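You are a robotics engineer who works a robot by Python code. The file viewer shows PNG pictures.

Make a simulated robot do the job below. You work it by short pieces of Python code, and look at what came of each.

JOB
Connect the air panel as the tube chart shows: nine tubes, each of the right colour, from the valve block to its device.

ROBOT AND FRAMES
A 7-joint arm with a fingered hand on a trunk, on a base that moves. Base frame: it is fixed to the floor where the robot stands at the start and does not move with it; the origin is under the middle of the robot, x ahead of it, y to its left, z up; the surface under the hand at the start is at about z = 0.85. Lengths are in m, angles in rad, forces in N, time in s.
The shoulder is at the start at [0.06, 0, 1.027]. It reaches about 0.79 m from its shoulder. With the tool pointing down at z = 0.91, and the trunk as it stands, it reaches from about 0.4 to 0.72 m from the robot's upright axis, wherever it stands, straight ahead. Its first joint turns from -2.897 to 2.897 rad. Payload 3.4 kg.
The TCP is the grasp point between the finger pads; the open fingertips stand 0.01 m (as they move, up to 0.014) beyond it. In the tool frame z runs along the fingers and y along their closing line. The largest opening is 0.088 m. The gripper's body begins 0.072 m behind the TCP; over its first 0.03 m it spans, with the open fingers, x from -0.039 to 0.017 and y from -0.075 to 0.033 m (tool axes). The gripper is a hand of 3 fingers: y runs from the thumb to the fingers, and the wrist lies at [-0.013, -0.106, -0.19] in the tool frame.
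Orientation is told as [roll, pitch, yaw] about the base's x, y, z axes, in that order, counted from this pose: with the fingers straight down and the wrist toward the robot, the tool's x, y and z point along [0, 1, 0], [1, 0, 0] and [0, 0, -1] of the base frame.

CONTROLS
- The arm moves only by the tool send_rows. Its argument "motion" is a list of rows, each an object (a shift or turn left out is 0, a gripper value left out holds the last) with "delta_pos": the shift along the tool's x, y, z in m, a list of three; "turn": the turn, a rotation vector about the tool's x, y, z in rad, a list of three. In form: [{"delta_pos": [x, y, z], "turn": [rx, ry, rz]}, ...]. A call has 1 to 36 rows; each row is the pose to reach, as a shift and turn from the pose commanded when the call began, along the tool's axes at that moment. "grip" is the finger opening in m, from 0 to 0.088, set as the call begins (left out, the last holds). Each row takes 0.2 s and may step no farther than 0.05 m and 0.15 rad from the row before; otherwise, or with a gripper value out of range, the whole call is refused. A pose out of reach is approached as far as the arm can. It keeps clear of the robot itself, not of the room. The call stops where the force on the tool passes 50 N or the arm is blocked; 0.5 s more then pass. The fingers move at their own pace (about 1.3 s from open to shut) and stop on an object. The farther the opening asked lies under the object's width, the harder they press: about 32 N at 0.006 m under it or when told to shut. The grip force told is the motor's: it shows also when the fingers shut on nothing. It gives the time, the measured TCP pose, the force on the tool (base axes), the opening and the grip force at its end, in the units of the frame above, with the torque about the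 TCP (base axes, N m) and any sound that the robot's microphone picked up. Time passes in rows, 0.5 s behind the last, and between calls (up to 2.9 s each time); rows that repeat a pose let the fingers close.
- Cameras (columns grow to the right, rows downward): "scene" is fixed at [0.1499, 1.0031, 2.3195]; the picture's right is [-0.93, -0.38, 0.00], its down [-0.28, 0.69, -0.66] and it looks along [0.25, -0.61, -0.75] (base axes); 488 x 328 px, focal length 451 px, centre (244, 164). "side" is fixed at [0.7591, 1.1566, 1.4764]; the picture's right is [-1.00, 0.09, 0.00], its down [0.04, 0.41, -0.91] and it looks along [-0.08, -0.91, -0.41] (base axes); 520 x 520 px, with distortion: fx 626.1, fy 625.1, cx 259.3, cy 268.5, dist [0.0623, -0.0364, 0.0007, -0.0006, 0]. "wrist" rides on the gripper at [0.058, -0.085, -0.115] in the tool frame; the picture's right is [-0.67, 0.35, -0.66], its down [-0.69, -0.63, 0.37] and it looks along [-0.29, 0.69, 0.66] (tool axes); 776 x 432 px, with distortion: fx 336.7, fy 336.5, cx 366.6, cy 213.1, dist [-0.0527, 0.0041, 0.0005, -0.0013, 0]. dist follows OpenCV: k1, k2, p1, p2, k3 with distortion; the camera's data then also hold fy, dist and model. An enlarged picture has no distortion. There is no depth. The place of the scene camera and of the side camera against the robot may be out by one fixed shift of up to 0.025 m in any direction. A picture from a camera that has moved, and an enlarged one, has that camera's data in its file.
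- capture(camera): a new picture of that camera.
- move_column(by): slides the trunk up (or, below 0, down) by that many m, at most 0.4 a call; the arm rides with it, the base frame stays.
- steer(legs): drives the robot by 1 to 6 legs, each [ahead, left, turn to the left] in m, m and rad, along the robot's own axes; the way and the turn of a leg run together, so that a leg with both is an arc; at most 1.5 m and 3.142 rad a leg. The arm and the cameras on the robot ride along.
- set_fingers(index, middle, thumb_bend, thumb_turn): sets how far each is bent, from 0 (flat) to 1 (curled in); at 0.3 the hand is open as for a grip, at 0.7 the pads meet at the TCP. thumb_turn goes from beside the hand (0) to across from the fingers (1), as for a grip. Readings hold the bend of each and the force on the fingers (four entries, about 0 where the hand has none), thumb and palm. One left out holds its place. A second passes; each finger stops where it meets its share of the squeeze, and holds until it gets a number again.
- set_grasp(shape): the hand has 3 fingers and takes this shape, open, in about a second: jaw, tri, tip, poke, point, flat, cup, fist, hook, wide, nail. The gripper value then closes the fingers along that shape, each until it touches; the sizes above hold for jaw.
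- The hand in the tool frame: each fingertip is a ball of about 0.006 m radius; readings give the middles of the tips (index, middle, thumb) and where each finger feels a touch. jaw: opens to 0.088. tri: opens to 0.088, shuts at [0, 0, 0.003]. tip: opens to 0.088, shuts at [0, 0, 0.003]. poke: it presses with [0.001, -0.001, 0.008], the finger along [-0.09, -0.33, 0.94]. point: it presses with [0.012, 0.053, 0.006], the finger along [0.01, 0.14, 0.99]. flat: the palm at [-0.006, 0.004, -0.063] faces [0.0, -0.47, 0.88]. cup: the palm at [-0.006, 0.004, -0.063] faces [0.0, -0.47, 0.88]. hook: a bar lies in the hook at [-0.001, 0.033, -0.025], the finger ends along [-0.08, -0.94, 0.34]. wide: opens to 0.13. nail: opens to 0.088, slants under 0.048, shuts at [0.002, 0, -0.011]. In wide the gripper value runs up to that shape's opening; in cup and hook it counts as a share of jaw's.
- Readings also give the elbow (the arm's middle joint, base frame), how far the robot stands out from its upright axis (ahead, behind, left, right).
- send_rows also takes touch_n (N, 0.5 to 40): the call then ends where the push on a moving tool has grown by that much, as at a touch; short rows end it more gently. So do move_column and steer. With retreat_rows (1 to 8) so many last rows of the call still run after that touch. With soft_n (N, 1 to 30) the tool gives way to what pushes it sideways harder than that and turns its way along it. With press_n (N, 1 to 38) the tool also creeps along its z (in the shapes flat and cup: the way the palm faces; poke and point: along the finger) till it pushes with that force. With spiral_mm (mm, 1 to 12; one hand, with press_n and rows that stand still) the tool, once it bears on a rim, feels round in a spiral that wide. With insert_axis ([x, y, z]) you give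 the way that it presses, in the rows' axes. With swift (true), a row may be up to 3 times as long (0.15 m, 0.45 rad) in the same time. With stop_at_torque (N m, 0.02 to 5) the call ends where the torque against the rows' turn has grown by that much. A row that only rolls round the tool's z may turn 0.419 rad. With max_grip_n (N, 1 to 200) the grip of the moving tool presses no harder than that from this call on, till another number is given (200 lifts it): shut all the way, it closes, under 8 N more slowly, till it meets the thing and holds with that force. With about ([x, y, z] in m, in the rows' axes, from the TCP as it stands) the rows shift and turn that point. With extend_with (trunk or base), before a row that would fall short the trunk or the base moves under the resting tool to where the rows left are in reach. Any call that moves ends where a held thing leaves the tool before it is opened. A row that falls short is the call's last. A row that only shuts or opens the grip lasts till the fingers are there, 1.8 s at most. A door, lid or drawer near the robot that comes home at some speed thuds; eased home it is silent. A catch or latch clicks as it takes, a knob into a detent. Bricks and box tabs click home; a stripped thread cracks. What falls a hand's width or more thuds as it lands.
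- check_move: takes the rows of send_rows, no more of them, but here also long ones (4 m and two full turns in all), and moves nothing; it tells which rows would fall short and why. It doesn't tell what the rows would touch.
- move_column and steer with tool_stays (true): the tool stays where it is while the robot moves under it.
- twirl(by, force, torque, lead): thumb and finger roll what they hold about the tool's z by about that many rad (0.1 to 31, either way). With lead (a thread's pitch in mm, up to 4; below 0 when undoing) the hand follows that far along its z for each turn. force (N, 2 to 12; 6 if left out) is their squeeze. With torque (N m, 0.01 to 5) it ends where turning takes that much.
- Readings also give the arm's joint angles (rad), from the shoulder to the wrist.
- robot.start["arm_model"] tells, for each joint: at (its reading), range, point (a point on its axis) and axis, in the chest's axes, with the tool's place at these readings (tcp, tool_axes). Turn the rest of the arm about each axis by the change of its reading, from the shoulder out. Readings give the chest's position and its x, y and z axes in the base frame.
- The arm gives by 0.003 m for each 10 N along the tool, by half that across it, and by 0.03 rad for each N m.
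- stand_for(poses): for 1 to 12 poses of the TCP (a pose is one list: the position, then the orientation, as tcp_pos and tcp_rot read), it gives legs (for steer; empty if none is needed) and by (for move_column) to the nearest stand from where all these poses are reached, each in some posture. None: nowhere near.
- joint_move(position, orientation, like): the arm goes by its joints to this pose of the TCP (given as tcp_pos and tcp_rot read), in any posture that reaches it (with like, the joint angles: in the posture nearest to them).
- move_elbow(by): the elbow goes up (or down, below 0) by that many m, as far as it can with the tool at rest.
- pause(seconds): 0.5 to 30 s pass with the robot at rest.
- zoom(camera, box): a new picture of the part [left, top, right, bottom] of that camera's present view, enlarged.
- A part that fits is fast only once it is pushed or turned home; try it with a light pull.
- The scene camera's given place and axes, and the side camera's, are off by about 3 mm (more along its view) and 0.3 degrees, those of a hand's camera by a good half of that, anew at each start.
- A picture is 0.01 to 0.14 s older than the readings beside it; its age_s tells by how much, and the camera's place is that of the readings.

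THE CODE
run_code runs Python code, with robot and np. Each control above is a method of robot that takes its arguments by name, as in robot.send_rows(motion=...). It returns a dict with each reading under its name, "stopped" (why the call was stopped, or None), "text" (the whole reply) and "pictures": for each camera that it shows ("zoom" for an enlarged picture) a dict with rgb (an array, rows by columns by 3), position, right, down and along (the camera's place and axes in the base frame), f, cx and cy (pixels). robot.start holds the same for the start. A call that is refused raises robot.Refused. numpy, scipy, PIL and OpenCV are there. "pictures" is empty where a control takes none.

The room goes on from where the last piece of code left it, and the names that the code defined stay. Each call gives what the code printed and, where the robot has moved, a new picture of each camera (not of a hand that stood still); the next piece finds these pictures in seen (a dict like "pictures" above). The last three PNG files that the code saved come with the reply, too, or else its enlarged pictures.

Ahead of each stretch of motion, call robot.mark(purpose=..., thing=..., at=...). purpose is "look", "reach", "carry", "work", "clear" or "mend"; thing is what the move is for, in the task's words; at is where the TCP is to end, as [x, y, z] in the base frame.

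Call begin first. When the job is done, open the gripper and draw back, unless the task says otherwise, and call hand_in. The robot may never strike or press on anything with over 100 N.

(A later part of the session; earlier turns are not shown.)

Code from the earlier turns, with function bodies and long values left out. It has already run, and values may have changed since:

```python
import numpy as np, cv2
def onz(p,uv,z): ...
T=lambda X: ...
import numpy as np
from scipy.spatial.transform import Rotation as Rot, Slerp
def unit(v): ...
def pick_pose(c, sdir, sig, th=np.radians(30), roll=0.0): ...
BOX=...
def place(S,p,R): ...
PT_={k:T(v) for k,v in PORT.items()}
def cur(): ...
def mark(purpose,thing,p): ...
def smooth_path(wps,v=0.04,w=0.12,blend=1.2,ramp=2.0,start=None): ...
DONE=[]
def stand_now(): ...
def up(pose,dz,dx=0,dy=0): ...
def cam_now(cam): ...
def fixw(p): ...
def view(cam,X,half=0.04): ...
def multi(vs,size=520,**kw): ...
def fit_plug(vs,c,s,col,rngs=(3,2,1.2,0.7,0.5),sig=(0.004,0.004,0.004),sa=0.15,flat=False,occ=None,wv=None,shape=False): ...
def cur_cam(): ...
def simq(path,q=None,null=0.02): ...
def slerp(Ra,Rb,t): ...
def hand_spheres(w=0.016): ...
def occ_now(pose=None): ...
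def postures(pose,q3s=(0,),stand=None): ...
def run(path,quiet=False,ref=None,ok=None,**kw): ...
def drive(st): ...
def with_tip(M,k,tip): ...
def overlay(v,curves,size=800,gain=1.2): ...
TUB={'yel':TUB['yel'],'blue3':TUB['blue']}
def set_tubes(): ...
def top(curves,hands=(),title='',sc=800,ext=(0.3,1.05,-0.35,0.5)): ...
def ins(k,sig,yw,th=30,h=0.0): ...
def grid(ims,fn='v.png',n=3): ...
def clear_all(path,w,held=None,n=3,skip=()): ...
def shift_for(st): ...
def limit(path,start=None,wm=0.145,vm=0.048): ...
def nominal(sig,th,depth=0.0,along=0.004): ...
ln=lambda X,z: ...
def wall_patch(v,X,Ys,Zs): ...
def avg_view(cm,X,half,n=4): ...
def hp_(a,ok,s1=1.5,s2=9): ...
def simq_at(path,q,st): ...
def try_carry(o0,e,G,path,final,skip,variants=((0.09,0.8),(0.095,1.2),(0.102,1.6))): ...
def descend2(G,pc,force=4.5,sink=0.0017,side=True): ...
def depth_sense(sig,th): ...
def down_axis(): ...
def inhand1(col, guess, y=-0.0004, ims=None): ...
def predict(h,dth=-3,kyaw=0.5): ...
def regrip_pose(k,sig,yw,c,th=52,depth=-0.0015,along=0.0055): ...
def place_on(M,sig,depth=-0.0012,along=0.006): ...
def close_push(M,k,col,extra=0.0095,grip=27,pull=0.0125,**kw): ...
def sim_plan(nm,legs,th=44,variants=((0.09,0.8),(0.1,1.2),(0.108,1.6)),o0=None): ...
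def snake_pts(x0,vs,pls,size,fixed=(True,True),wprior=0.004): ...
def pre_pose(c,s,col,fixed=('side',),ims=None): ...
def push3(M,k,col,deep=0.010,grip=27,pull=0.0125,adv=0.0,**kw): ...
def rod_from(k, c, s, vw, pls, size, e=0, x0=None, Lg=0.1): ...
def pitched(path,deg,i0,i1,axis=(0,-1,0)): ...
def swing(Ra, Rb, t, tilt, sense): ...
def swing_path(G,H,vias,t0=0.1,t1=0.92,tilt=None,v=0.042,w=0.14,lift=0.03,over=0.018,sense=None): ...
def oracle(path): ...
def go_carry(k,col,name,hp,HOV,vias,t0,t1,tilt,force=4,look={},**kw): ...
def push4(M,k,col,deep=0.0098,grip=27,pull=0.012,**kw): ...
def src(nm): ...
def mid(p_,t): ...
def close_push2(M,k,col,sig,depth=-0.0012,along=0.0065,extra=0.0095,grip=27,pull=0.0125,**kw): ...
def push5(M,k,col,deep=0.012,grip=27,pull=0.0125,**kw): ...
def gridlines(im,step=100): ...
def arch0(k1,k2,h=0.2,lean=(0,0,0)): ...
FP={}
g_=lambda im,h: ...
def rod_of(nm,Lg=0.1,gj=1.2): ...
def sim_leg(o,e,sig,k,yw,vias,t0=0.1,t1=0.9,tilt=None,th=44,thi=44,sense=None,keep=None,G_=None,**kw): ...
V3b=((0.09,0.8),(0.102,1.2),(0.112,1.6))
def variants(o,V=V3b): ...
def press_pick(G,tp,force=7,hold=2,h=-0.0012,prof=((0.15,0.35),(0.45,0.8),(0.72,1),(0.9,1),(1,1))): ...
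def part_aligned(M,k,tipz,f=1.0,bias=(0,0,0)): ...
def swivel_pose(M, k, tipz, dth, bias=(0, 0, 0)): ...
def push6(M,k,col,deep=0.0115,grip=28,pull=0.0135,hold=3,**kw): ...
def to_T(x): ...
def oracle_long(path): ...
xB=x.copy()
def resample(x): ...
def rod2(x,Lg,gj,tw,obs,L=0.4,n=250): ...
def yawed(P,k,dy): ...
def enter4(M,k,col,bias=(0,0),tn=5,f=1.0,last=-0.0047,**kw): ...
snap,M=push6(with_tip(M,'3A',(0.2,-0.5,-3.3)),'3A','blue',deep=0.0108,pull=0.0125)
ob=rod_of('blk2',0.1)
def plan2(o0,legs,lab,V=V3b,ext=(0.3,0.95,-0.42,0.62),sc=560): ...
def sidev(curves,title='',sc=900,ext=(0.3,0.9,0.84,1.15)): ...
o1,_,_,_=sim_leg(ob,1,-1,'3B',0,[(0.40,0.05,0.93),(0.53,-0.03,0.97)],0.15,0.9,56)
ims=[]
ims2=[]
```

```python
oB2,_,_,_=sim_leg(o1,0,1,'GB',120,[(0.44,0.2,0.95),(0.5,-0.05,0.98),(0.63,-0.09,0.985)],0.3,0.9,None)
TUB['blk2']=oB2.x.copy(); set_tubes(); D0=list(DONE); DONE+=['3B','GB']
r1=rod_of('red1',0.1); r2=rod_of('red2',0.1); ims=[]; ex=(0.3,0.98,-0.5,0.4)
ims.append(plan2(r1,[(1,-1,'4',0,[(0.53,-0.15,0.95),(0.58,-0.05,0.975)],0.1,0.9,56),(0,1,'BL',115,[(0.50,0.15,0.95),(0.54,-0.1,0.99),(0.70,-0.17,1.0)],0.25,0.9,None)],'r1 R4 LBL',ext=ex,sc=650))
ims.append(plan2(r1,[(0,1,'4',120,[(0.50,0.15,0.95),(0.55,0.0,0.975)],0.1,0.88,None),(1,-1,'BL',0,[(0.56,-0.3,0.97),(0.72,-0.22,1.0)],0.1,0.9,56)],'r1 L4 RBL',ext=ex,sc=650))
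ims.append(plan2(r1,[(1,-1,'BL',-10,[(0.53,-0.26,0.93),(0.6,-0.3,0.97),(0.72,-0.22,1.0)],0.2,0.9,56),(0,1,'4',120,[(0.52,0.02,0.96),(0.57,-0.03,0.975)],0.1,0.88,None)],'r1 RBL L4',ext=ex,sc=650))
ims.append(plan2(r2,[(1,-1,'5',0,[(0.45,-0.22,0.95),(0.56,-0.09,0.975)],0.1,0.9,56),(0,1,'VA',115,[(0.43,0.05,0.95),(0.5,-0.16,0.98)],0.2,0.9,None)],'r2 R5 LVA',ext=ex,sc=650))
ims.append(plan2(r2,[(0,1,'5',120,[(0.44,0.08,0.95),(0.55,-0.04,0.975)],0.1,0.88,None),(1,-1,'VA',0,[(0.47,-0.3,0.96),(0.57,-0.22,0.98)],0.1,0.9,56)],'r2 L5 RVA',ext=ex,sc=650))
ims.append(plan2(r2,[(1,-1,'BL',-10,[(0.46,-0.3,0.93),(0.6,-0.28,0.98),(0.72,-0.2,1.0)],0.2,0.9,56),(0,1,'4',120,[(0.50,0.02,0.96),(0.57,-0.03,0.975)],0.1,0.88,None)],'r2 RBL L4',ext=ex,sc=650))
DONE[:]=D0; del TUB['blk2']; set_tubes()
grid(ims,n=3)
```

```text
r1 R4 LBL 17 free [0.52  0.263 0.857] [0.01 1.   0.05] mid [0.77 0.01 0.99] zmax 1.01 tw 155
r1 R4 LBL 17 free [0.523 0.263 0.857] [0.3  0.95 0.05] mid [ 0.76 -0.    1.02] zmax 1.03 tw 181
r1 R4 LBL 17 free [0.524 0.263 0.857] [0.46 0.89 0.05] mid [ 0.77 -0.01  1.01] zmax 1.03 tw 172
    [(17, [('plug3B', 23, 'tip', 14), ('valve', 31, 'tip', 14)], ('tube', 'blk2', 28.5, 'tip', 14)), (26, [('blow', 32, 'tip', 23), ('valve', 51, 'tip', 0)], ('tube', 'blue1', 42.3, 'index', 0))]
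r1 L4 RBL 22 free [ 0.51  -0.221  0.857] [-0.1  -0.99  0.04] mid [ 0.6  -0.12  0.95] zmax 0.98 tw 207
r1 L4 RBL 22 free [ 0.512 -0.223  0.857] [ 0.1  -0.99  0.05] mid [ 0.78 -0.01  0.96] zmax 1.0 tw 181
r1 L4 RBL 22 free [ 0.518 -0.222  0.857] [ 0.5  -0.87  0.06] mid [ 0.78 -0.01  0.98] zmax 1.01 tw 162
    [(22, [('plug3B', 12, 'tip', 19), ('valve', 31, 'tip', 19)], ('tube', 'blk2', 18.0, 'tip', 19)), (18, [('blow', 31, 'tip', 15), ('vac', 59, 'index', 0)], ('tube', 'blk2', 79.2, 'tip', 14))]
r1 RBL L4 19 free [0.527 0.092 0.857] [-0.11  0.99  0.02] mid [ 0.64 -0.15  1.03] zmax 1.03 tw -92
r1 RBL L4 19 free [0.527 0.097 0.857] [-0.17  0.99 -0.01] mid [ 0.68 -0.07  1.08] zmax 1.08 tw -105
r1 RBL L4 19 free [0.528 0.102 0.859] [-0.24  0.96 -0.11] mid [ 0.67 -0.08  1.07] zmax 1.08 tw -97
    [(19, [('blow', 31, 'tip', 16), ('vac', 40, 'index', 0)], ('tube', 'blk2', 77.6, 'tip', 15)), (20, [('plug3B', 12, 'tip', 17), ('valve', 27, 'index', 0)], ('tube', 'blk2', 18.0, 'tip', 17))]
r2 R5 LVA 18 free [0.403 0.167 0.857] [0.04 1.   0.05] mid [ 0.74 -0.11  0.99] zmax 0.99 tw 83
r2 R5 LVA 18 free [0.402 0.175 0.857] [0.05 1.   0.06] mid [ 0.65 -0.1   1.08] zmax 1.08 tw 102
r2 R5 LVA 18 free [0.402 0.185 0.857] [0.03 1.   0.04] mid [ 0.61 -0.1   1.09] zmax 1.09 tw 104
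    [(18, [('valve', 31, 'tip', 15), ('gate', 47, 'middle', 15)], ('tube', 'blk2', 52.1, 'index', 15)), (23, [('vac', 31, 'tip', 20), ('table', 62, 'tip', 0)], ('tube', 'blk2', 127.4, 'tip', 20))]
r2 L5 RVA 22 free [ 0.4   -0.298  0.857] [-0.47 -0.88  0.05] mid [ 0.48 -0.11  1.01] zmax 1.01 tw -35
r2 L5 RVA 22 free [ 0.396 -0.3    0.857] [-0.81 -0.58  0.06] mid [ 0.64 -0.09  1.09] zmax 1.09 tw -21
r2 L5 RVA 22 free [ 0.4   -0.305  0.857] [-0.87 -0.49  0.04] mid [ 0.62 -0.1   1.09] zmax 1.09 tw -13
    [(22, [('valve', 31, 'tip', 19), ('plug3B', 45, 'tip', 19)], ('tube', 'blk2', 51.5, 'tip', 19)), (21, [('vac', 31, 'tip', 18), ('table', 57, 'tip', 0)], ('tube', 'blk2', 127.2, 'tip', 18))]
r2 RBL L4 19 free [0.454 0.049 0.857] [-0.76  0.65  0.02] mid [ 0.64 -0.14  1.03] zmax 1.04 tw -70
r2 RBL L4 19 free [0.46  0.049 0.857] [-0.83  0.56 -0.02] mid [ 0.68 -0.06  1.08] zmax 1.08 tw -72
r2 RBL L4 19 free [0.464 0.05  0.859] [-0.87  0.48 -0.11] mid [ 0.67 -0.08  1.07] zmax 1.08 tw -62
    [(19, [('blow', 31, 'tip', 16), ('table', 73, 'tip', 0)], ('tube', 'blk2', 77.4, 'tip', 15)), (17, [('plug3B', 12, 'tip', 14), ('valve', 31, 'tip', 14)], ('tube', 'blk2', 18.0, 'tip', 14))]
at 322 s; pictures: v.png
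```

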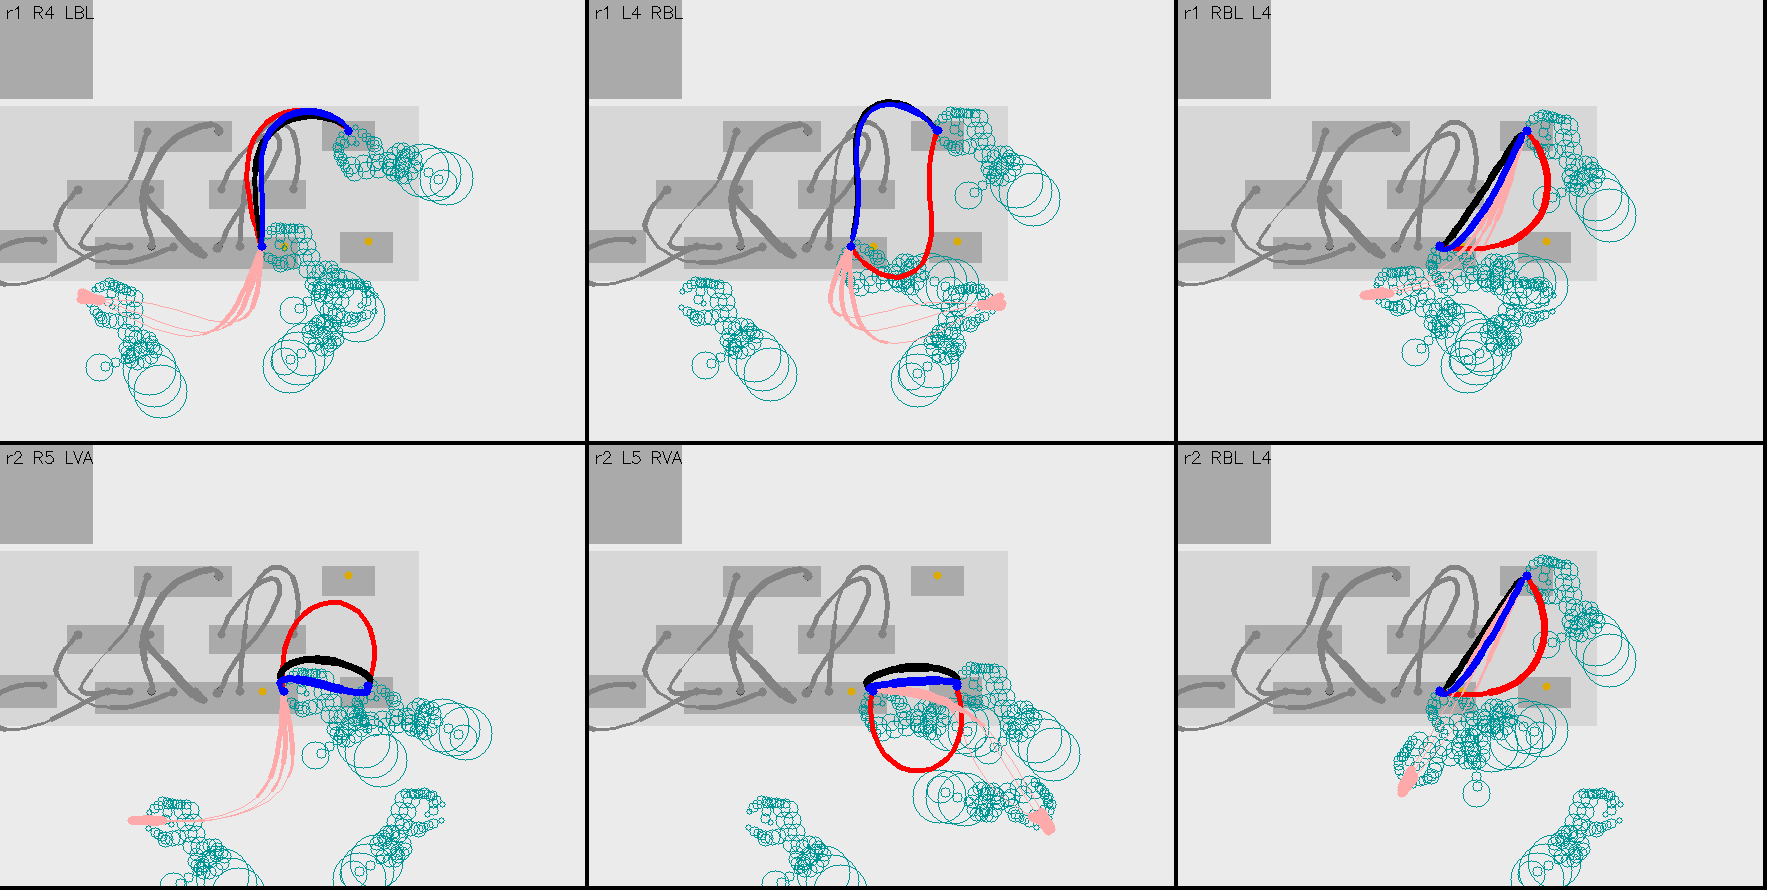

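```python
p,R=cur(); ST=(0.10,-0.12,stand_now()[2]); sh=shift_for(ST)
c,s=FP['blk2R']; G=pick_pose(c,s,-1,np.radians(44),0.025); PRE=(G[0]-G[1][:,2]*0.004+[0,0,0.029],G[1])
print('angle',np.degrees(Rot.from_matrix(G[1]@R.T).magnitude()))
b=unit(-R[:,2]*[1,1,0.35]); Rm=slerp(R,G[1],0.3)
path1=[(p+b*0.001,R),(p+b*0.008,R)]+smooth_path([(p+b*0.02,R),(np.array([0.585,0.015,0.94]),slerp(R,G[1],0.06)),(np.array([0.52,0.03,0.965]),Rm)],start=(p+b*0.008,R),v=0.04,w=0.14,ramp=1.5,blend=0.6); path1=limit(path1)
print(len(path1),clear_all(path1[2:],0.021,skip=('blue2',)),oracle(path1)); print([P[0].round(3) for P in path1])
Q=simq(path1); P1=(path1[-1][0]+[ST[0]-stand_now()[0],ST[1]-stand_now()[1],0],Rm)
path2=limit(smooth_path([(np.array([0.365,0.12,0.95]),slerp(R,G[1],0.85)),PRE],start=P1,v=0.045,w=0.14),P1)
Q2=simq_at(path2+[G],Q[-1,:7],ST); print(len(path2),Q2[::3].round(2),Q2[-1].round(2),clear_all(path2,0.021))
H=ins('3B',-1,0,42,0.02)
for tilt in (None,50):
    p3=swing_path(G,H,[(0.40,0.05,0.93),(0.53,-0.03,0.97)],0.15,0.9,tilt); Q3=simq_at(p3,Q2[-1,:7],ST); print(tilt,len(p3),Q3[::3].round(2),Q3[-1].round(2))
```

```text
angle 95.56215447767019
8 ([('plug3A', 3, 'tip', 0), ('valve', 19, 'tip', 0), ('plug2B', 30, 'tip', 0)], ('tube', 'blk1', 36.3, 'tip', 0)) would fall short: row 7, 8 (row 7: joint 4 at its end (1 is at the shoulder); short by 0.011 m and 0.052 rad; the last pose is in reach with the trunk
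[array([0.602, 0.061, 0.913]), array([0.605, 0.056, 0.915]), array([0.604, 0.046, 0.921]), array([0.587, 0.024, 0.936]), array([0.565, 0.02 , 0.948]), array([0.545, 0.024, 0.955]), array([0.527, 0.028, 0.962]), array([0.52 , 0.03 , 0.965])]
11 [[ 0.08 -0.25 -0.02  2.57 -2.04 -0.57  1.75  0.09]
 [ 0.24 -0.53  0.9   2.57 -2.44 -0.28  2.87  0.1 ]
 [ 0.6  -1.47  1.52  2.35 -2.04 -1.01  3.    0.04]
 [ 0.71 -1.47  1.62  1.85 -2.26 -1.25  3.    0.17]] [ 0.72 -1.47  1.69  1.79 -2.25 -1.22  3.    0.2 ] ([('table', 33, 'tip', 10), ('valve', 152, 'middle', 0), ('plate', 161, 'tip', 0)], ('tube', 'blk1', 164.3, 'middle', 3))
None 16 [[ 0.72 -1.47  1.65  1.8  -2.26 -1.25  3.    0.19]
 [ 0.65 -1.47  1.64  2.29 -2.08 -0.98  3.    0.1 ]
 [ 0.85 -1.31  1.53  2.57 -1.57 -0.71  2.72  0.01]
 [ 1.41 -1.03  1.53  2.57 -1.1  -1.01  2.05  0.01]
 [ 1.98 -1.04  1.83  2.32 -0.89 -1.4   2.02  0.  ]
 [ 2.   -1.38  1.87  2.12 -0.59 -1.52  2.26  0.  ]] [ 2.   -1.38  1.87  2.12 -0.59 -1.52  2.26  0.  ]
50 18 [[ 0.72 -1.47  1.65  1.8  -2.26 -1.25  3.    0.19]
 [ 0.49 -1.47  1.69  2.29 -2.16 -0.95  3.    0.16]
 [ 0.45 -1.47  1.76  2.57 -1.75 -0.48  3.    0.11]
 [ 0.81 -1.47  1.7   2.57 -0.64 -0.74  2.27  0.15]
 [ 1.65 -1.44  1.66  2.57 -0.58 -1.49  2.11  0.01]
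 [ 1.95 -1.47  1.76  2.19 -0.56 -1.63  2.36  0.  ]] [ 1.97 -1.47  1.83  2.12 -0.53 -1.57  2.33  0.01]
at 322 s; pictures: scene, wrist, side
```

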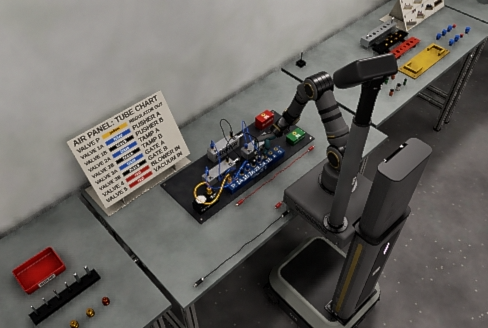

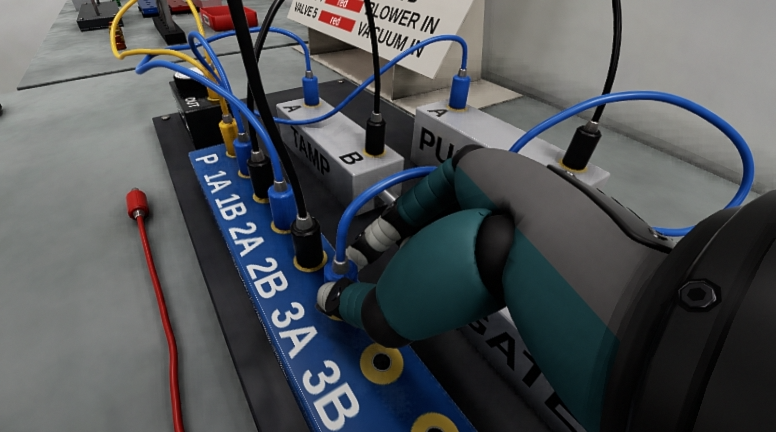

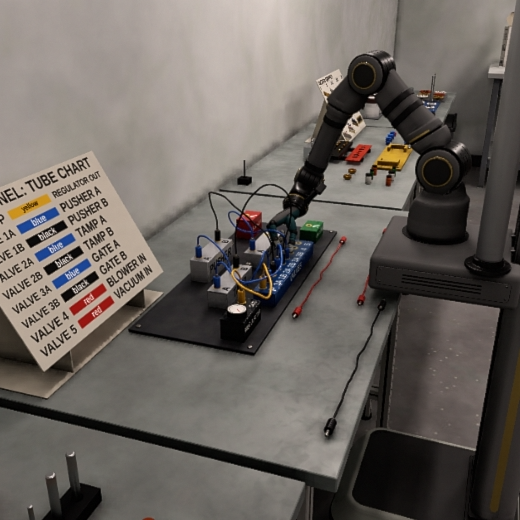

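```python
WOFF=np.array([-0.013,-0.106,-0.19])
def wrist_d(path,st): return np.array([np.linalg.norm(P[0]+P[1]@WOFF-[st[0]+0.061,st[1],1.118]) for P in path])
for ST in ((0.10,-0.12,-0.016),(0.02,-0.05,-0.016),(0.0,0.02,-0.016)):
    print(ST,wrist_d([G,H],ST).round(2))
    for q in postures(G,(-0.8,0,0.8),stand=ST): print('  ',q.round(2))
    for q in postures(H,(0,),stand=ST): print('  H',q.round(2))
```

```text
(0.1, -0.12, -0.016) [0.44 0.34]
   [-2.02  1.16 -0.8   1.66 -0.09  1.09  1.18]
   [-1.39  0.92  0.    1.66 -0.83  1.32  1.66]
   [-1.39  0.92  0.    1.66  2.31 -1.32 -1.48]
   [-0.76  1.16  0.8   1.66 -1.39  1.77  1.88]
   [-0.76  1.16  0.8   1.66  1.75 -1.77 -1.26]
  H [-0.01  0.58  0.    2.12  2.06  0.74 -1.61]
  H [-0.01  0.58  0.    2.12 -1.08 -0.74  1.53]
(0.02, -0.05, -0.016) [0.4  0.43]
   [-1.84  1.08 -0.8   1.86 -0.27  0.83  1.18]
   [-1.14  0.83  0.    1.86 -1.05  1.16  1.68]
   [-1.14  0.83  0.    1.86  2.09 -1.16 -1.46]
   [-0.45  1.08  0.8   1.86 -1.57  1.67  1.82]
   [-0.45  1.08  0.8   1.86  1.57 -1.67 -1.33]
  H [ 0.15  0.78  0.    1.72  1.68  0.76 -1.29]
  H [ 0.15  0.78  0.    1.72 -1.46 -0.76  1.85]
(0.0, 0.02, -0.016) [0.35 0.46]
   [-1.77  1.   -0.8   2.09 -0.47  0.63  1.31]
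   [-1.77  1.   -0.8   2.09  2.67 -0.63 -1.83]
   [-1.    0.73  0.    2.09 -1.23  1.05  1.79]
   [-1.    0.73  0.    2.09  1.91 -1.05 -1.36]
   [-0.22  1.    0.8   2.09 -1.68  1.6   1.85]
   [-0.22  1.    0.8   2.09  1.46 -1.6  -1.29]
  H [ 0.3   0.88  0.    1.52  1.48  0.85 -1.16]
  H [ 0.3   0.88  0.    1.52 -1.66 -0.85  1.99]
at 322 s; pictures: none, as the robot has not moved
```

```python
ST=(0.04,-0.06,stand_now()[2]); Rm=slerp(R,G[1],0.1)
path1=[(p+b*0.001,R),(p+b*0.009,R)]+smooth_path([(p+b*0.024,R),(np.array([0.60,0.015,0.94]),slerp(R,G[1],0.04)),(np.array([0.585,-0.005,0.955]),Rm)],start=(p+b*0.009,R),v=0.04,w=0.14,ramp=1.5,blend=0.5); path1=limit(path1)
print(len(path1),clear_all(path1[2:],0.021,skip=('blue2',)),wrist_d(path1,stand_now()).round(2)); t_=oracle(path1); print(t_); assert t_.startswith('every')
drv=[(path1[-1][0]+np.array([-0.175,-0.02,0])*t,Rm) for t in np.linspace(0,1,8)]; print(clear_all(drv,0.021))
mark('clear','blue plug in valve port 3A',path1[-1][0])
r=run(path1,grip=0.021)
mark('reach','right end of the last black tube',G[0])
drive(ST); print(cur()[0])
vw=[view('scene',[0.70,0.02,0.93],0.16),view('side',[0.70,0.02,0.95],0.15)]
grid([gridlines(overlay(v,[(xB,(0,255,0))],900,gain=1.4)) for v in vw],n=2)
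```

```text
6 ([('plug3A', 6, 'tip', 0), ('valve', 19, 'tip', 0), ('gate', 30, 'middle', 0)], ('tube', 'blk1', 37.4, 'tip', 0)) [0.34 0.35 0.35 0.34 0.32 0.32]
every row is in reach
([('plug3A', 53, 'tip', 0), ('valve', 54, 'tip', 0), ('gate', 74, 'middle', 0)], ('tube', 'blue2', 37.1, 'index', 0))
t 325.1 stop None | tcp [ 0.5864 -0.0043  0.9552] F [-0.1 -0.5  0.4] w 0.021 gf 0.1 | chest z 1.1194 q [ 0.21  0.39 -0.19  2.21 -1.99 -1.08  1.51]
   err mm [1.4 0.7 0.2] mrad [ 5.8  0.2 -2.4]
t 326.9 stop None | tcp [ 0.4112 -0.0244  0.955 ] F [ 0.5 -0.3 -1.7] w 0.021 gf 0.1 | chest z 1.1196 q [ 0.21  0.39 -0.19  2.21 -1.99 -1.08  1.51]
stand [ 0.037  -0.0575 -0.0172]
[ 0.4112 -0.0244  0.955 ]
at 327 s; pictures: scene, wrist, side, v.png
```

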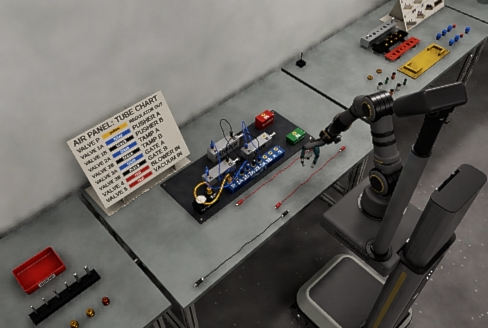

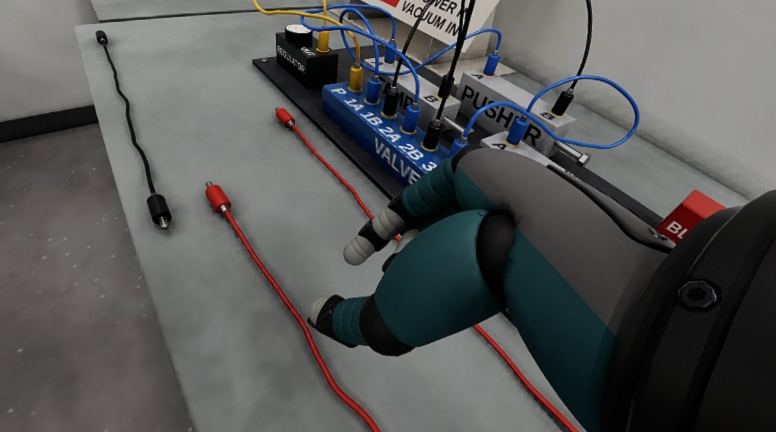

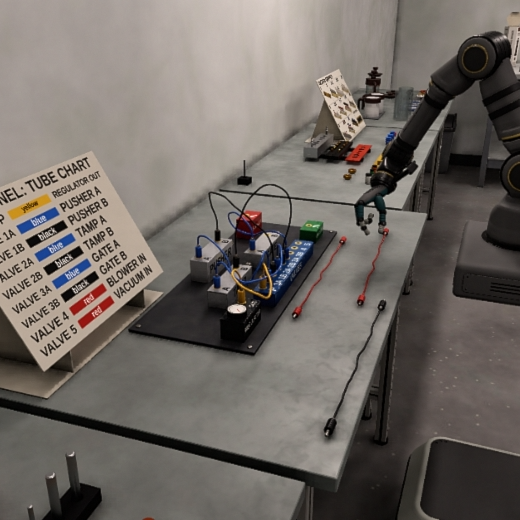

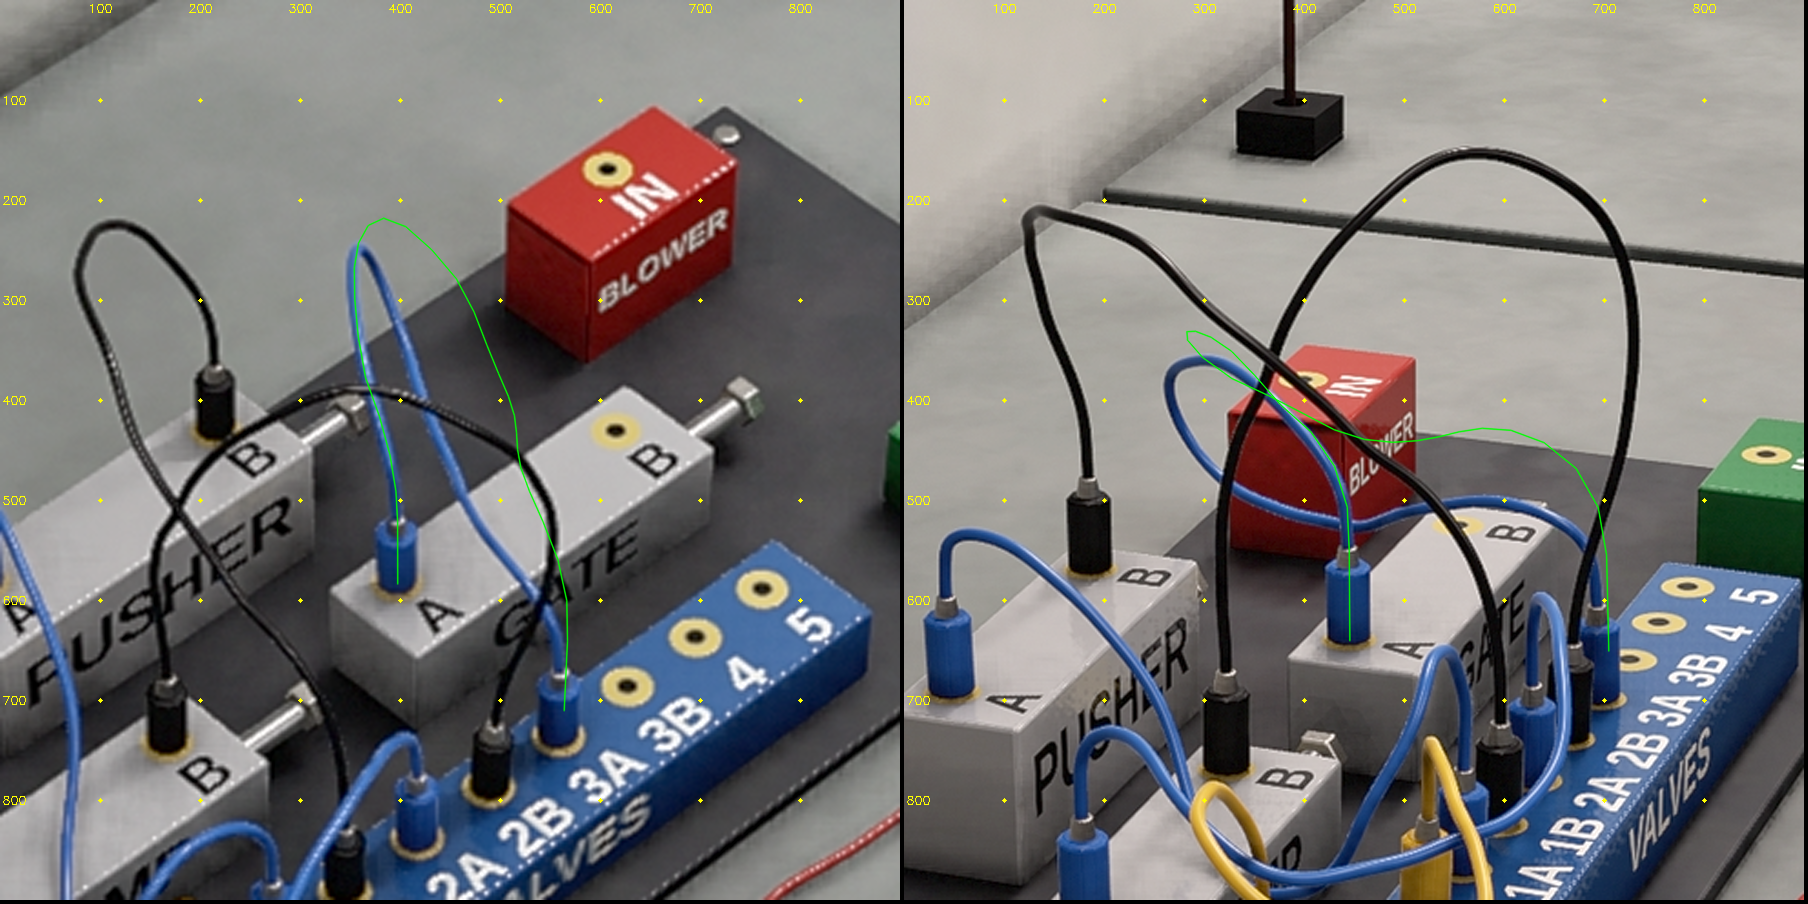

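```python
pls=[[(398,515),(385,450),(368,380),(353,310),(352,262),(360,247),(378,275),(402,335),(428,405),(455,480),(490,540),(530,590),(555,630),(560,668)],
     [(445,548),(438,490),(412,440),(375,398),(335,368),(300,360),(272,372),(265,400),(278,445),(315,483),(365,510),(430,525),(490,518),(540,503),(590,500),(640,510),(680,540),(697,580),(700,610)]]
x=xB.copy(); x[-1]=PT_['3A']; x[-2]=PT_['3A']+[0,0,0.032]; x=snake_pts(x,vw,pls,900); TUB['blue2']=x; set_tubes(); print(x.round(3)[::3])
p,R=cur(); st=stand_now()
H=ins('3B',-1,5,42,0.02)
def reach_path(Hh,vias,t0=0.0,t1=0.95,tilt=None,start=None,**kw):
    return swing_path(start or cur(),Hh,vias,t0,t1,tilt,lift=0.001,over=0.012,v=0.045,**kw)
for tilt,vias in ((None,[(0.455,0.04,0.965),(0.40,0.14,0.95)]),(48,[(0.49,0.03,0.965),(0.43,0.13,0.95)]),(55,[(0.50,0.03,0.965),(0.44,0.13,0.95)])):
    path2=reach_path(PRE,vias,tilt=tilt); print(tilt,len(path2),wrist_d(path2,st).min().round(3),clear_all(path2,0.021),oracle(path2+[G]))
    Q=simq(path2+[G]); print(Q[::3].round(2),Q[-1].round(2))
    for tilt3,v3 in ((None,[(0.43,0.09,0.94),(0.54,0.0,0.97)]),(50,[(0.46,0.09,0.94),(0.55,0.0,0.97)])):
        p3=swing_path(G,H,v3,0.12,0.9,tilt3); print('    ',tilt3,len(p3),wrist_d(p3,st).min().round(3),oracle_long(path2+[G]+p3+[up(H,-0.035)]))
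```

```text
length 0.391
[[ 0.689  0.059  0.899]
 [ 0.714  0.04   0.932]
 [ 0.73   0.033  0.956]
 [ 0.753  0.018  0.976]
 [ 0.778 -0.01   0.947]
 [ 0.742  0.001  0.943]
 [ 0.704  0.025  0.941]
 [ 0.666  0.045  0.943]
 [ 0.624  0.062  0.955]
 [ 0.601  0.065  0.925]]
None 13 0.278 ([('table', 33, 'tip', 12), ('valve', 117, 'tip', 3), ('plug3A', 122, 'middle', 3)], ('tube', 'blk1', 97.8, 'middle', 3)) would fall short: row 8, 9, 10, 11, 12, 13, 14 (row 8: the arm would meet the robot's body; short by 0.02 m and 0.122 rad; another posture of the arm 
[[ 0.15  0.33 -0.17  2.24 -1.97 -0.97  1.55  0.  ]
 [-0.16  0.12 -0.04  2.33 -2.09 -0.36  1.97  0.  ]
 [-1.95  0.52 -1.4   2.35 -2.58 -0.26  3.    0.  ]
 [-2.22  1.74 -1.59  2.1  -1.99 -1.06  3.    0.02]
 [-2.29  2.06 -1.64  1.9  -1.94 -1.39  3.    0.08]] [-2.32  2.06 -1.55  1.87 -1.91 -1.34  3.    0.1 ]
     None 16 0.279 would fall short: row 8, 9, 10, 11, 12, 13, 14, 15, 16, 17, 18, 19 (row 8: the arm would meet the robot's body; short by 0.02 m and 0.122 rad; another
     50 17 0.243 would fall short: row 8, 9, 10, 11, 12, 13, 14, 15, 16, 17, 18, 19, 20, 21 (row 8: the arm would meet the robot's body; short by 0.02 m and 0.122 rad;
48 15 0.226 ([('table', 33, 'tip', 14), ('valve', 94, 'tip', 3), ('plug3A', 100, 'tip', 4)], ('tube', 'blk1', 83.2, 'index', 4)) would fall short: row 7, 8 (row 7: joint 4 at its end (1 is at the shoulder); short by 0.017 m and 0.105 rad; another posture of the arm reaches the l
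[[ 0.2   0.36 -0.16  2.23 -1.9  -1.02  1.46  0.  ]
 [ 0.09  0.24 -0.01  2.39 -1.23 -0.66  0.97  0.  ]
 [-0.37  0.13  0.06  2.57  0.29 -0.57 -0.22  0.01]
 [-0.77  0.32  0.17  2.36  1.45 -0.91 -1.06  0.  ]
 [-0.93  0.65  0.25  1.98  1.95 -1.28 -1.42  0.  ]
 [-0.99  0.85  0.23  1.86  1.99 -1.29 -1.38  0.  ]] [-0.99  0.85  0.23  1.86  1.99 -1.29 -1.38  0.  ]
     None 16 0.279 would fall short: row 7, 8 (row 7: joint 4 at its end (1 is at the shoulder); short by 0.017 m and 0.105 rad; another posture of the arm reaches the l
     50 17 0.243 would fall short: row 7, 8 (row 7: joint 4 at its end (1 is at the shoulder); short by 0.017 m and 0.105 rad; another posture of the arm reaches the l
55 16 0.223 ([('table', 33, 'tip', 15), ('valve', 88, 'tip', 4), ('plug3A', 91, 'tip', 4)], ('tube', 'blk1', 77.5, 'index', 4)) would fall short: row 7, 8, 9, 10, 11 (row 7: joint 4 at its end (1 is at the shoulder); short by 0.014 m and 0.105 rad; another posture of the arm re
[[ 0.21  0.38 -0.16  2.23 -1.9  -1.04  1.45  0.  ]
 [ 0.15  0.31 -0.01  2.37 -1.21 -0.79  0.92  0.  ]
 [-0.22  0.21  0.08  2.57 -0.01 -0.77 -0.01  0.02]
 [-0.67  0.33  0.19  2.44  1.14 -0.95 -0.8   0.  ]
 [-0.86  0.58  0.27  2.1   1.78 -1.23 -1.3   0.  ]
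 [-0.93  0.77  0.3   1.89  1.99 -1.35 -1.43  0.  ]] [-0.95  0.86  0.27  1.86  1.96 -1.32 -1.37  0.  ]
     None 16 0.279 would fall short: row 7, 8, 9, 10, 11 (row 7: joint 4 at its end (1 is at the shoulder); short by 0.014 m and 0.105 rad; another posture of the arm re
     50 17 0.243 would fall short: row 7, 8, 9, 10, 11 (row 7: joint 4 at its end (1 is at the shoulder); short by 0.014 m and 0.105 rad; another posture of the arm re
at 327 s; pictures: scene, wrist, side
```

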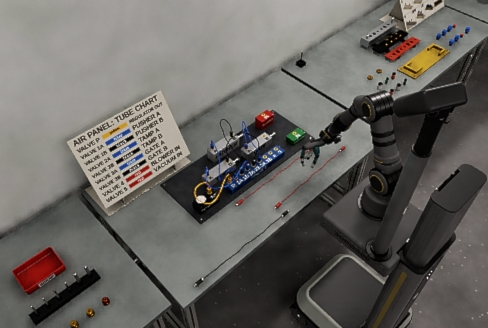

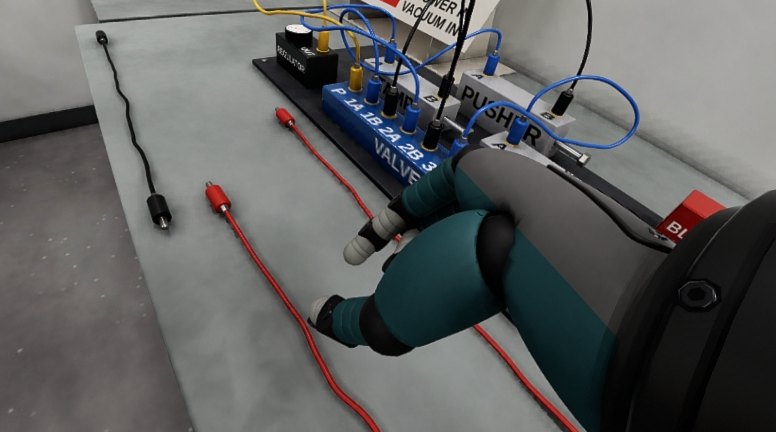

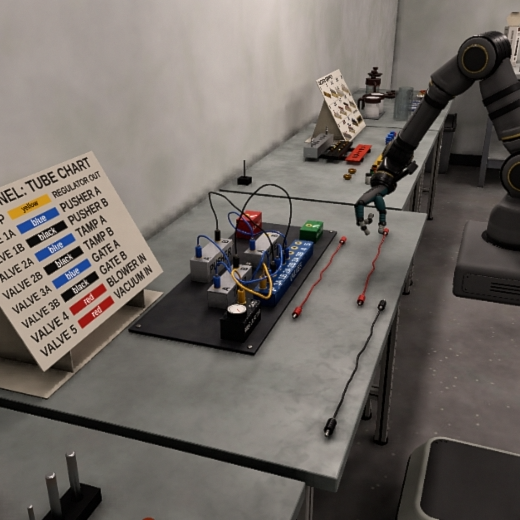

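```python
for tilt,vias,t0 in ((46,[(0.48,0.07,0.95),(0.455,0.15,0.945)],0.06),(46,[(0.485,0.08,0.95),(0.45,0.16,0.94)],0.12)):
    path2=reach_path(PRE,vias,t0=t0,t1=0.93,tilt=tilt); print(tilt,len(path2),wrist_d(path2,st).min().round(3),clear_all(path2,0.021),oracle(path2+[G]))
    Q=simq(path2+[G]); print(Q[::3].round(2),Q[-1].round(2))
    for tilt3,v3 in ((None,[(0.43,0.09,0.94),(0.54,0.0,0.97)]),(48,[(0.46,0.11,0.94),(0.55,0.01,0.97)])):
        p3=swing_path(G,H,v3,0.12,0.9,tilt3); print('    ',tilt3,len(p3),wrist_d(p3,st).min().round(3),oracle_long(path2+[G]+p3+[up(H,-0.035)]))
print(clear_all([G],0.021,n=3), (G[0]+G[1]@[0,-0.017,0.002]).round(3))
wc=fixw(cam_now('wrist')); print('bench edge',T(onz(wc,(134,232),0.851)),T(onz(wc,(120,180),0.851)))
```

```text
46 16 0.248 ([('table', 33, 'tip', 15), ('valve', 89, 'tip', 5), ('plug2B', 100, 'tip', 5)], ('tube', 'blk1', 82.8, 'middle', 5)) every row is in reach
[[ 0.18  0.4  -0.16  2.19 -1.97 -1.05  1.53  0.  ]
 [ 0.07  0.27  0.01  2.4  -1.29 -0.67  1.05  0.  ]
 [-0.4   0.21  0.01  2.5   0.09 -0.51 -0.02  0.  ]
 [-0.88  0.35 -0.02  2.3   1.36 -0.75 -0.98  0.  ]
 [-1.02  0.58  0.08  2.03  1.91 -1.13 -1.4   0.  ]
 [-1.08  0.74  0.13  1.89  2.08 -1.27 -1.47  0.  ]] [-1.09  0.84  0.11  1.86  2.06 -1.23 -1.41  0.  ]
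     None 16 0.279 every row is in reach
     48 17 0.255 every row is in reach
46 16 0.254 ([('table', 33, 'tip', 15), ('valve', 86, 'tip', 5), ('plug2B', 95, 'tip', 5)], ('tube', 'blk1', 77.4, 'index', 4)) every row is in reach
[[ 0.18  0.4  -0.16  2.19 -1.97 -1.05  1.54  0.  ]
 [ 0.06  0.31  0.01  2.34 -1.38 -0.69  1.15  0.  ]
 [-0.39  0.23  0.    2.48 -0.02 -0.5   0.08  0.  ]
 [-0.93  0.36 -0.06  2.31  1.32 -0.73 -0.93  0.  ]
 [-1.06  0.59  0.04  2.02  1.92 -1.1  -1.4   0.  ]
 [-1.11  0.74  0.1   1.89  2.1  -1.25 -1.48  0.  ]] [-1.12  0.84  0.08  1.86  2.08 -1.21 -1.42  0.  ]
     None 16 0.279 every row is in reach
     48 17 0.255 every row is in reach
([('table', 1, 'tip', 0), ('plate', 158, 'index', 0), ('valve', 174, 'index', 0)], ('tube', 'blue1', 187.3, 'middle', 0)) [0.336 0.169 0.859]
bench edge [0.3293 0.1554 0.851 ] [0.3306 0.229  0.851 ]
at 327 s; pictures: scene, wrist, side
```

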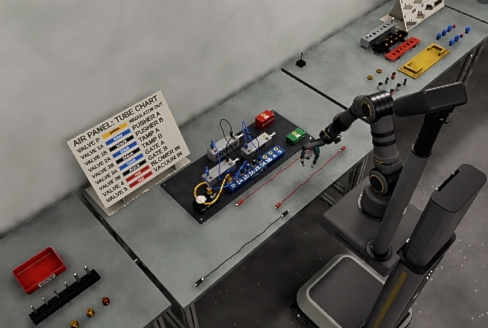

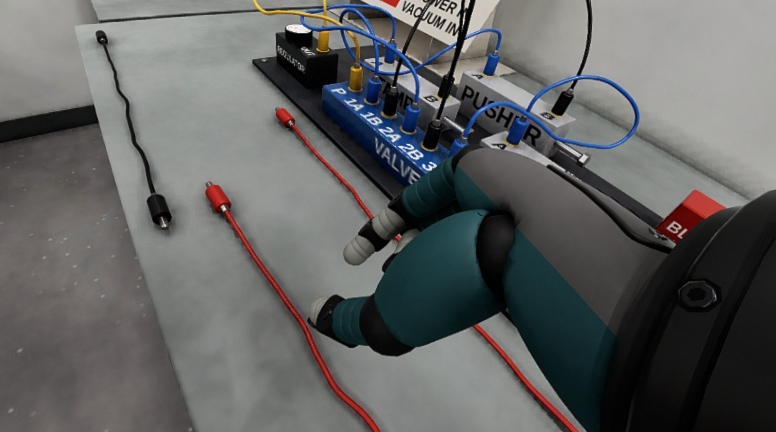

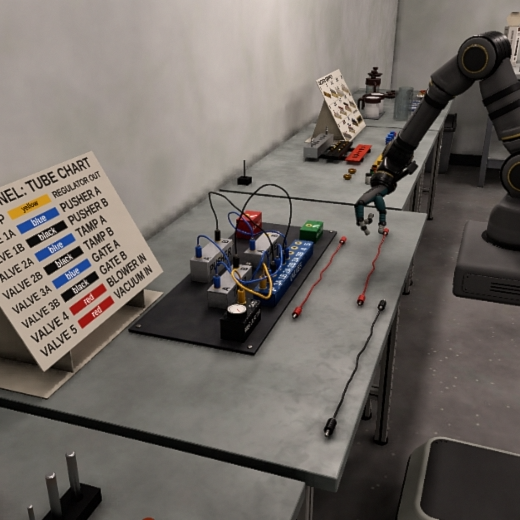

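```python
def loose_clear(P,w=0.021,skip=()):
    hs_=place(hand_spheres(w),*P); out=[]
    for k,(c_,s_) in FP.items():
        if k in skip or k.startswith('blue2'): continue
        pts=np.array([c_+s_*l for l in(-0.013,-0.006,0,0.006,0.013)]); out.append((round(float((np.linalg.norm(hs_[:,None,:3]-pts[None],axis=2)-hs_[:,None,3]).min()-0.0073)*1e3),k))
    return sorted(out)[:2]
print(loose_clear(up(G,0,0.0015),skip=('blk2R',)),[loose_clear(P,skip=('blk2R',))[0] for P in path2[-4:]])
r=run(path2)
ims=[]; tp,c2,s2=pre_pose(*FP['blk2R'],'blk',fixed=('side',),ims=ims); grid(ims,n=2)
```

```text
[(12, 'red2L'), (124, 'red1L')] [(48, 'red2L'), (41, 'red2L'), (36, 'red2L'), (31, 'red2L')]
t 331.3 stop None | tcp [0.3539 0.1739 0.8948] F [0.1 0.4 0.1] w 0.021 gf 0.0 | chest z 1.1203 q [-1.1   0.74  0.11  1.88  2.1  -1.26 -1.48]
   err mm [0.6 0.5 2.5] mrad [ 2.9 -3.   1.9]
plug [0.3531 0.1651 0.8585] [-0.0088 -1.     -0.0043] hand shift [-1.6 -1.1  0.4] plug shift [0.2 0.2]
at 331 s; pictures: scene, wrist, side, v.png
```

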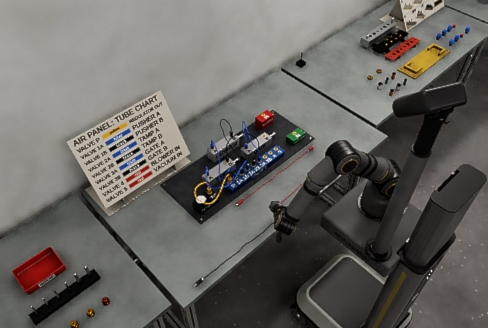

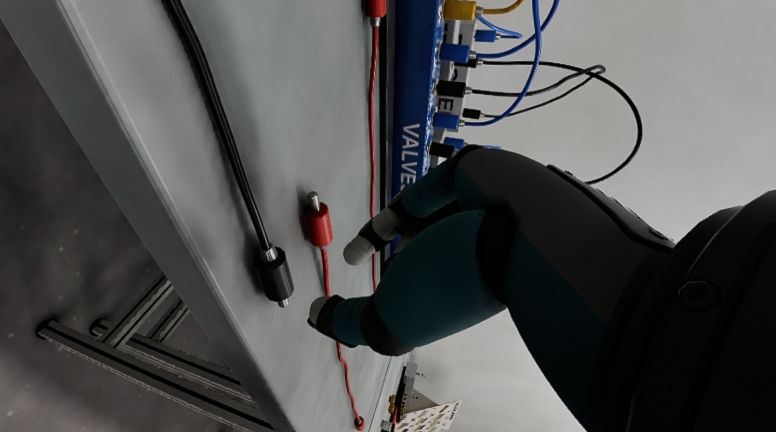

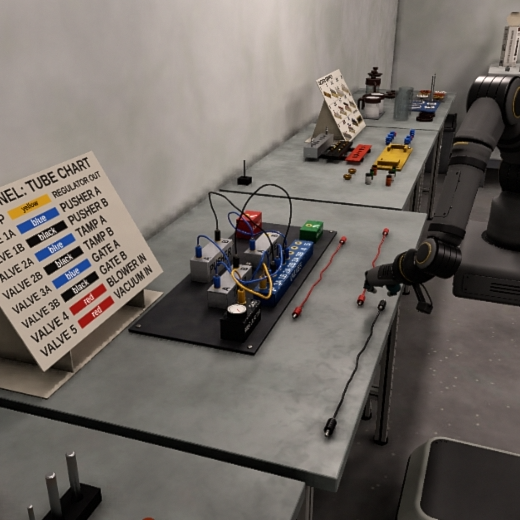

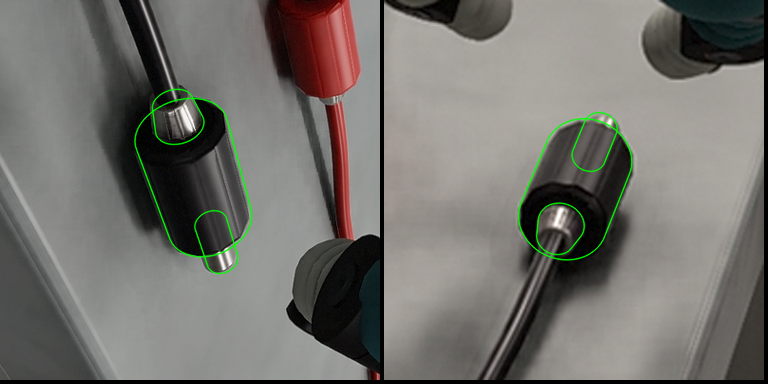

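```python
G=up(pick_pose(c2,s2,-1,np.radians(44),0.015),0,0.001)
press_pick(G,tp)
ims=[]; hg=inhand1('blk',nominal(-1,44,0,0.005),ims=ims); grid(ims,n=1)
```

```text
t 332.7 stop None | tcp [0.3536 0.1705 0.8597] F [-0.4 -0.1 -0.5] w 0.021 gf 0.0 | chest z 1.12 q [-1.11  0.84  0.08  1.85  2.09 -1.21 -1.45]
   err mm [-1.  -0.3 -0.1] mrad [-8.3  6.1  2.5]
   tips [[0.0, 0.0174, 0.0026], [-0.0003, -0.0177, 0.0022]] touch None [0.1, 0.1, 0.0, 0.1, 0.0, 0.1]
t 333.6 stop None | tcp [0.3557 0.172  0.8602] F [ 1.2 -0.2  5.6] w 0.0093 gf 7.1 | chest z 1.12 q [-1.11  0.84  0.08  1.84  2.09 -1.21 -1.45]
   err mm [2.1 1.5 3.2] mrad [-0. -5.  1.]
   tips [[-0.0003, 0.0142, 0.0044], [-0.0013, -0.0099, 0.0029]] touch [[0.0011, 0.0127, 0.0071], None, [-0.0018, -0.008, 0.005]] [6.6, 0.0, 0.1, 0.0, 3.9, 0.1]
in hand: theta 41.3 yaw 1.7 along 6.0 depth 2.4 raw y -1.4 rawdepth 1.9
at 334 s; pictures: scene, wrist, side, v.png
```

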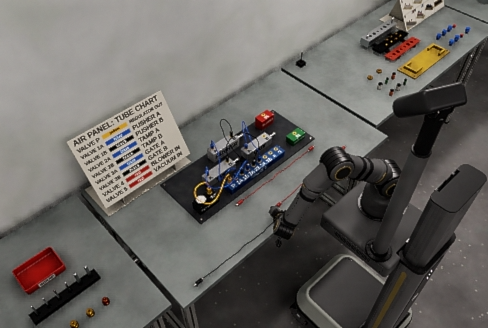

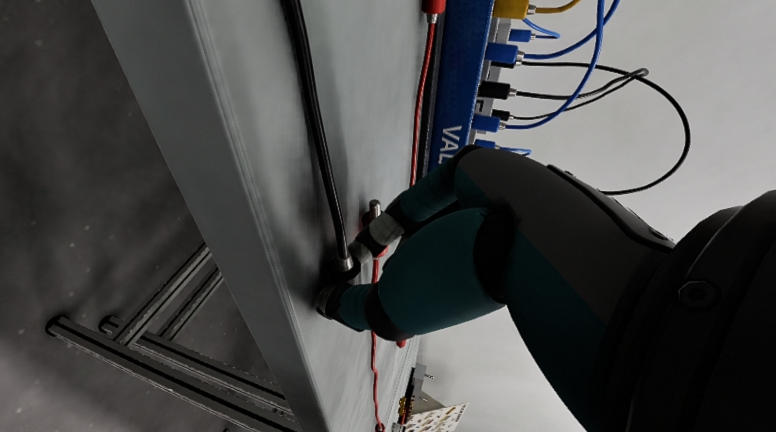

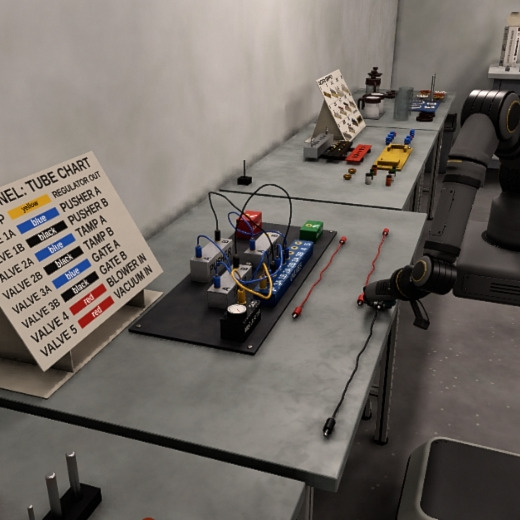

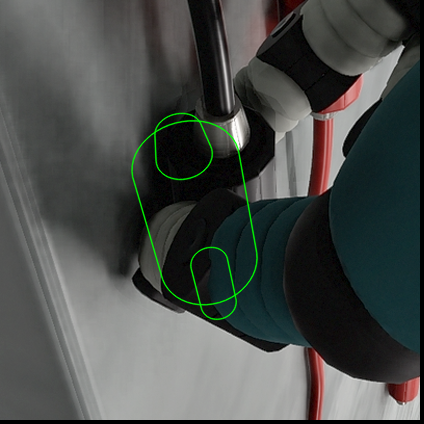

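```python
g0=nominal(-1,44,-0.001,0.006); g0=(g0[0],g0[1]+[0,0.002,0]); pc=cur_cam(); c_=pc[0]+pc[1]@g0[1]; s_=pc[1]@g0[0]
vs=[view(cm,c_,0.03) for cm in ('wrist','scene','side')]
c_f,s_f=fit_plug(vs,c_,s_,'blk',occ=occ_now(pc),sa=0.06,sig=(0.0012,)*3,rngs=(1.2,0.7,0.5))
st_=pc[1].T@s_f; g=unit(np.cross(st_,[0,1,0])); g*=np.sign(g[2]); e=pc[1].T@(c_f-pc[0])-[0.0003,0,0.003]; print(c_f,'theta',np.degrees(np.arctan2(st_[2],abs(st_[0]))),'along',e@st_*1e3,'depth',e@g*1e3,'y',e[1]*1e3)
grid(multi(vs,520,plugs=[(c_f,s_f)],gain=2.2),n=3)
```

```text
[0.3573 0.164  0.857 ] theta 44.627195999424856 along 5.362143500639421 depth -0.40339346305504625 y 0.9019305471987572
at 334 s; pictures: v.png
```

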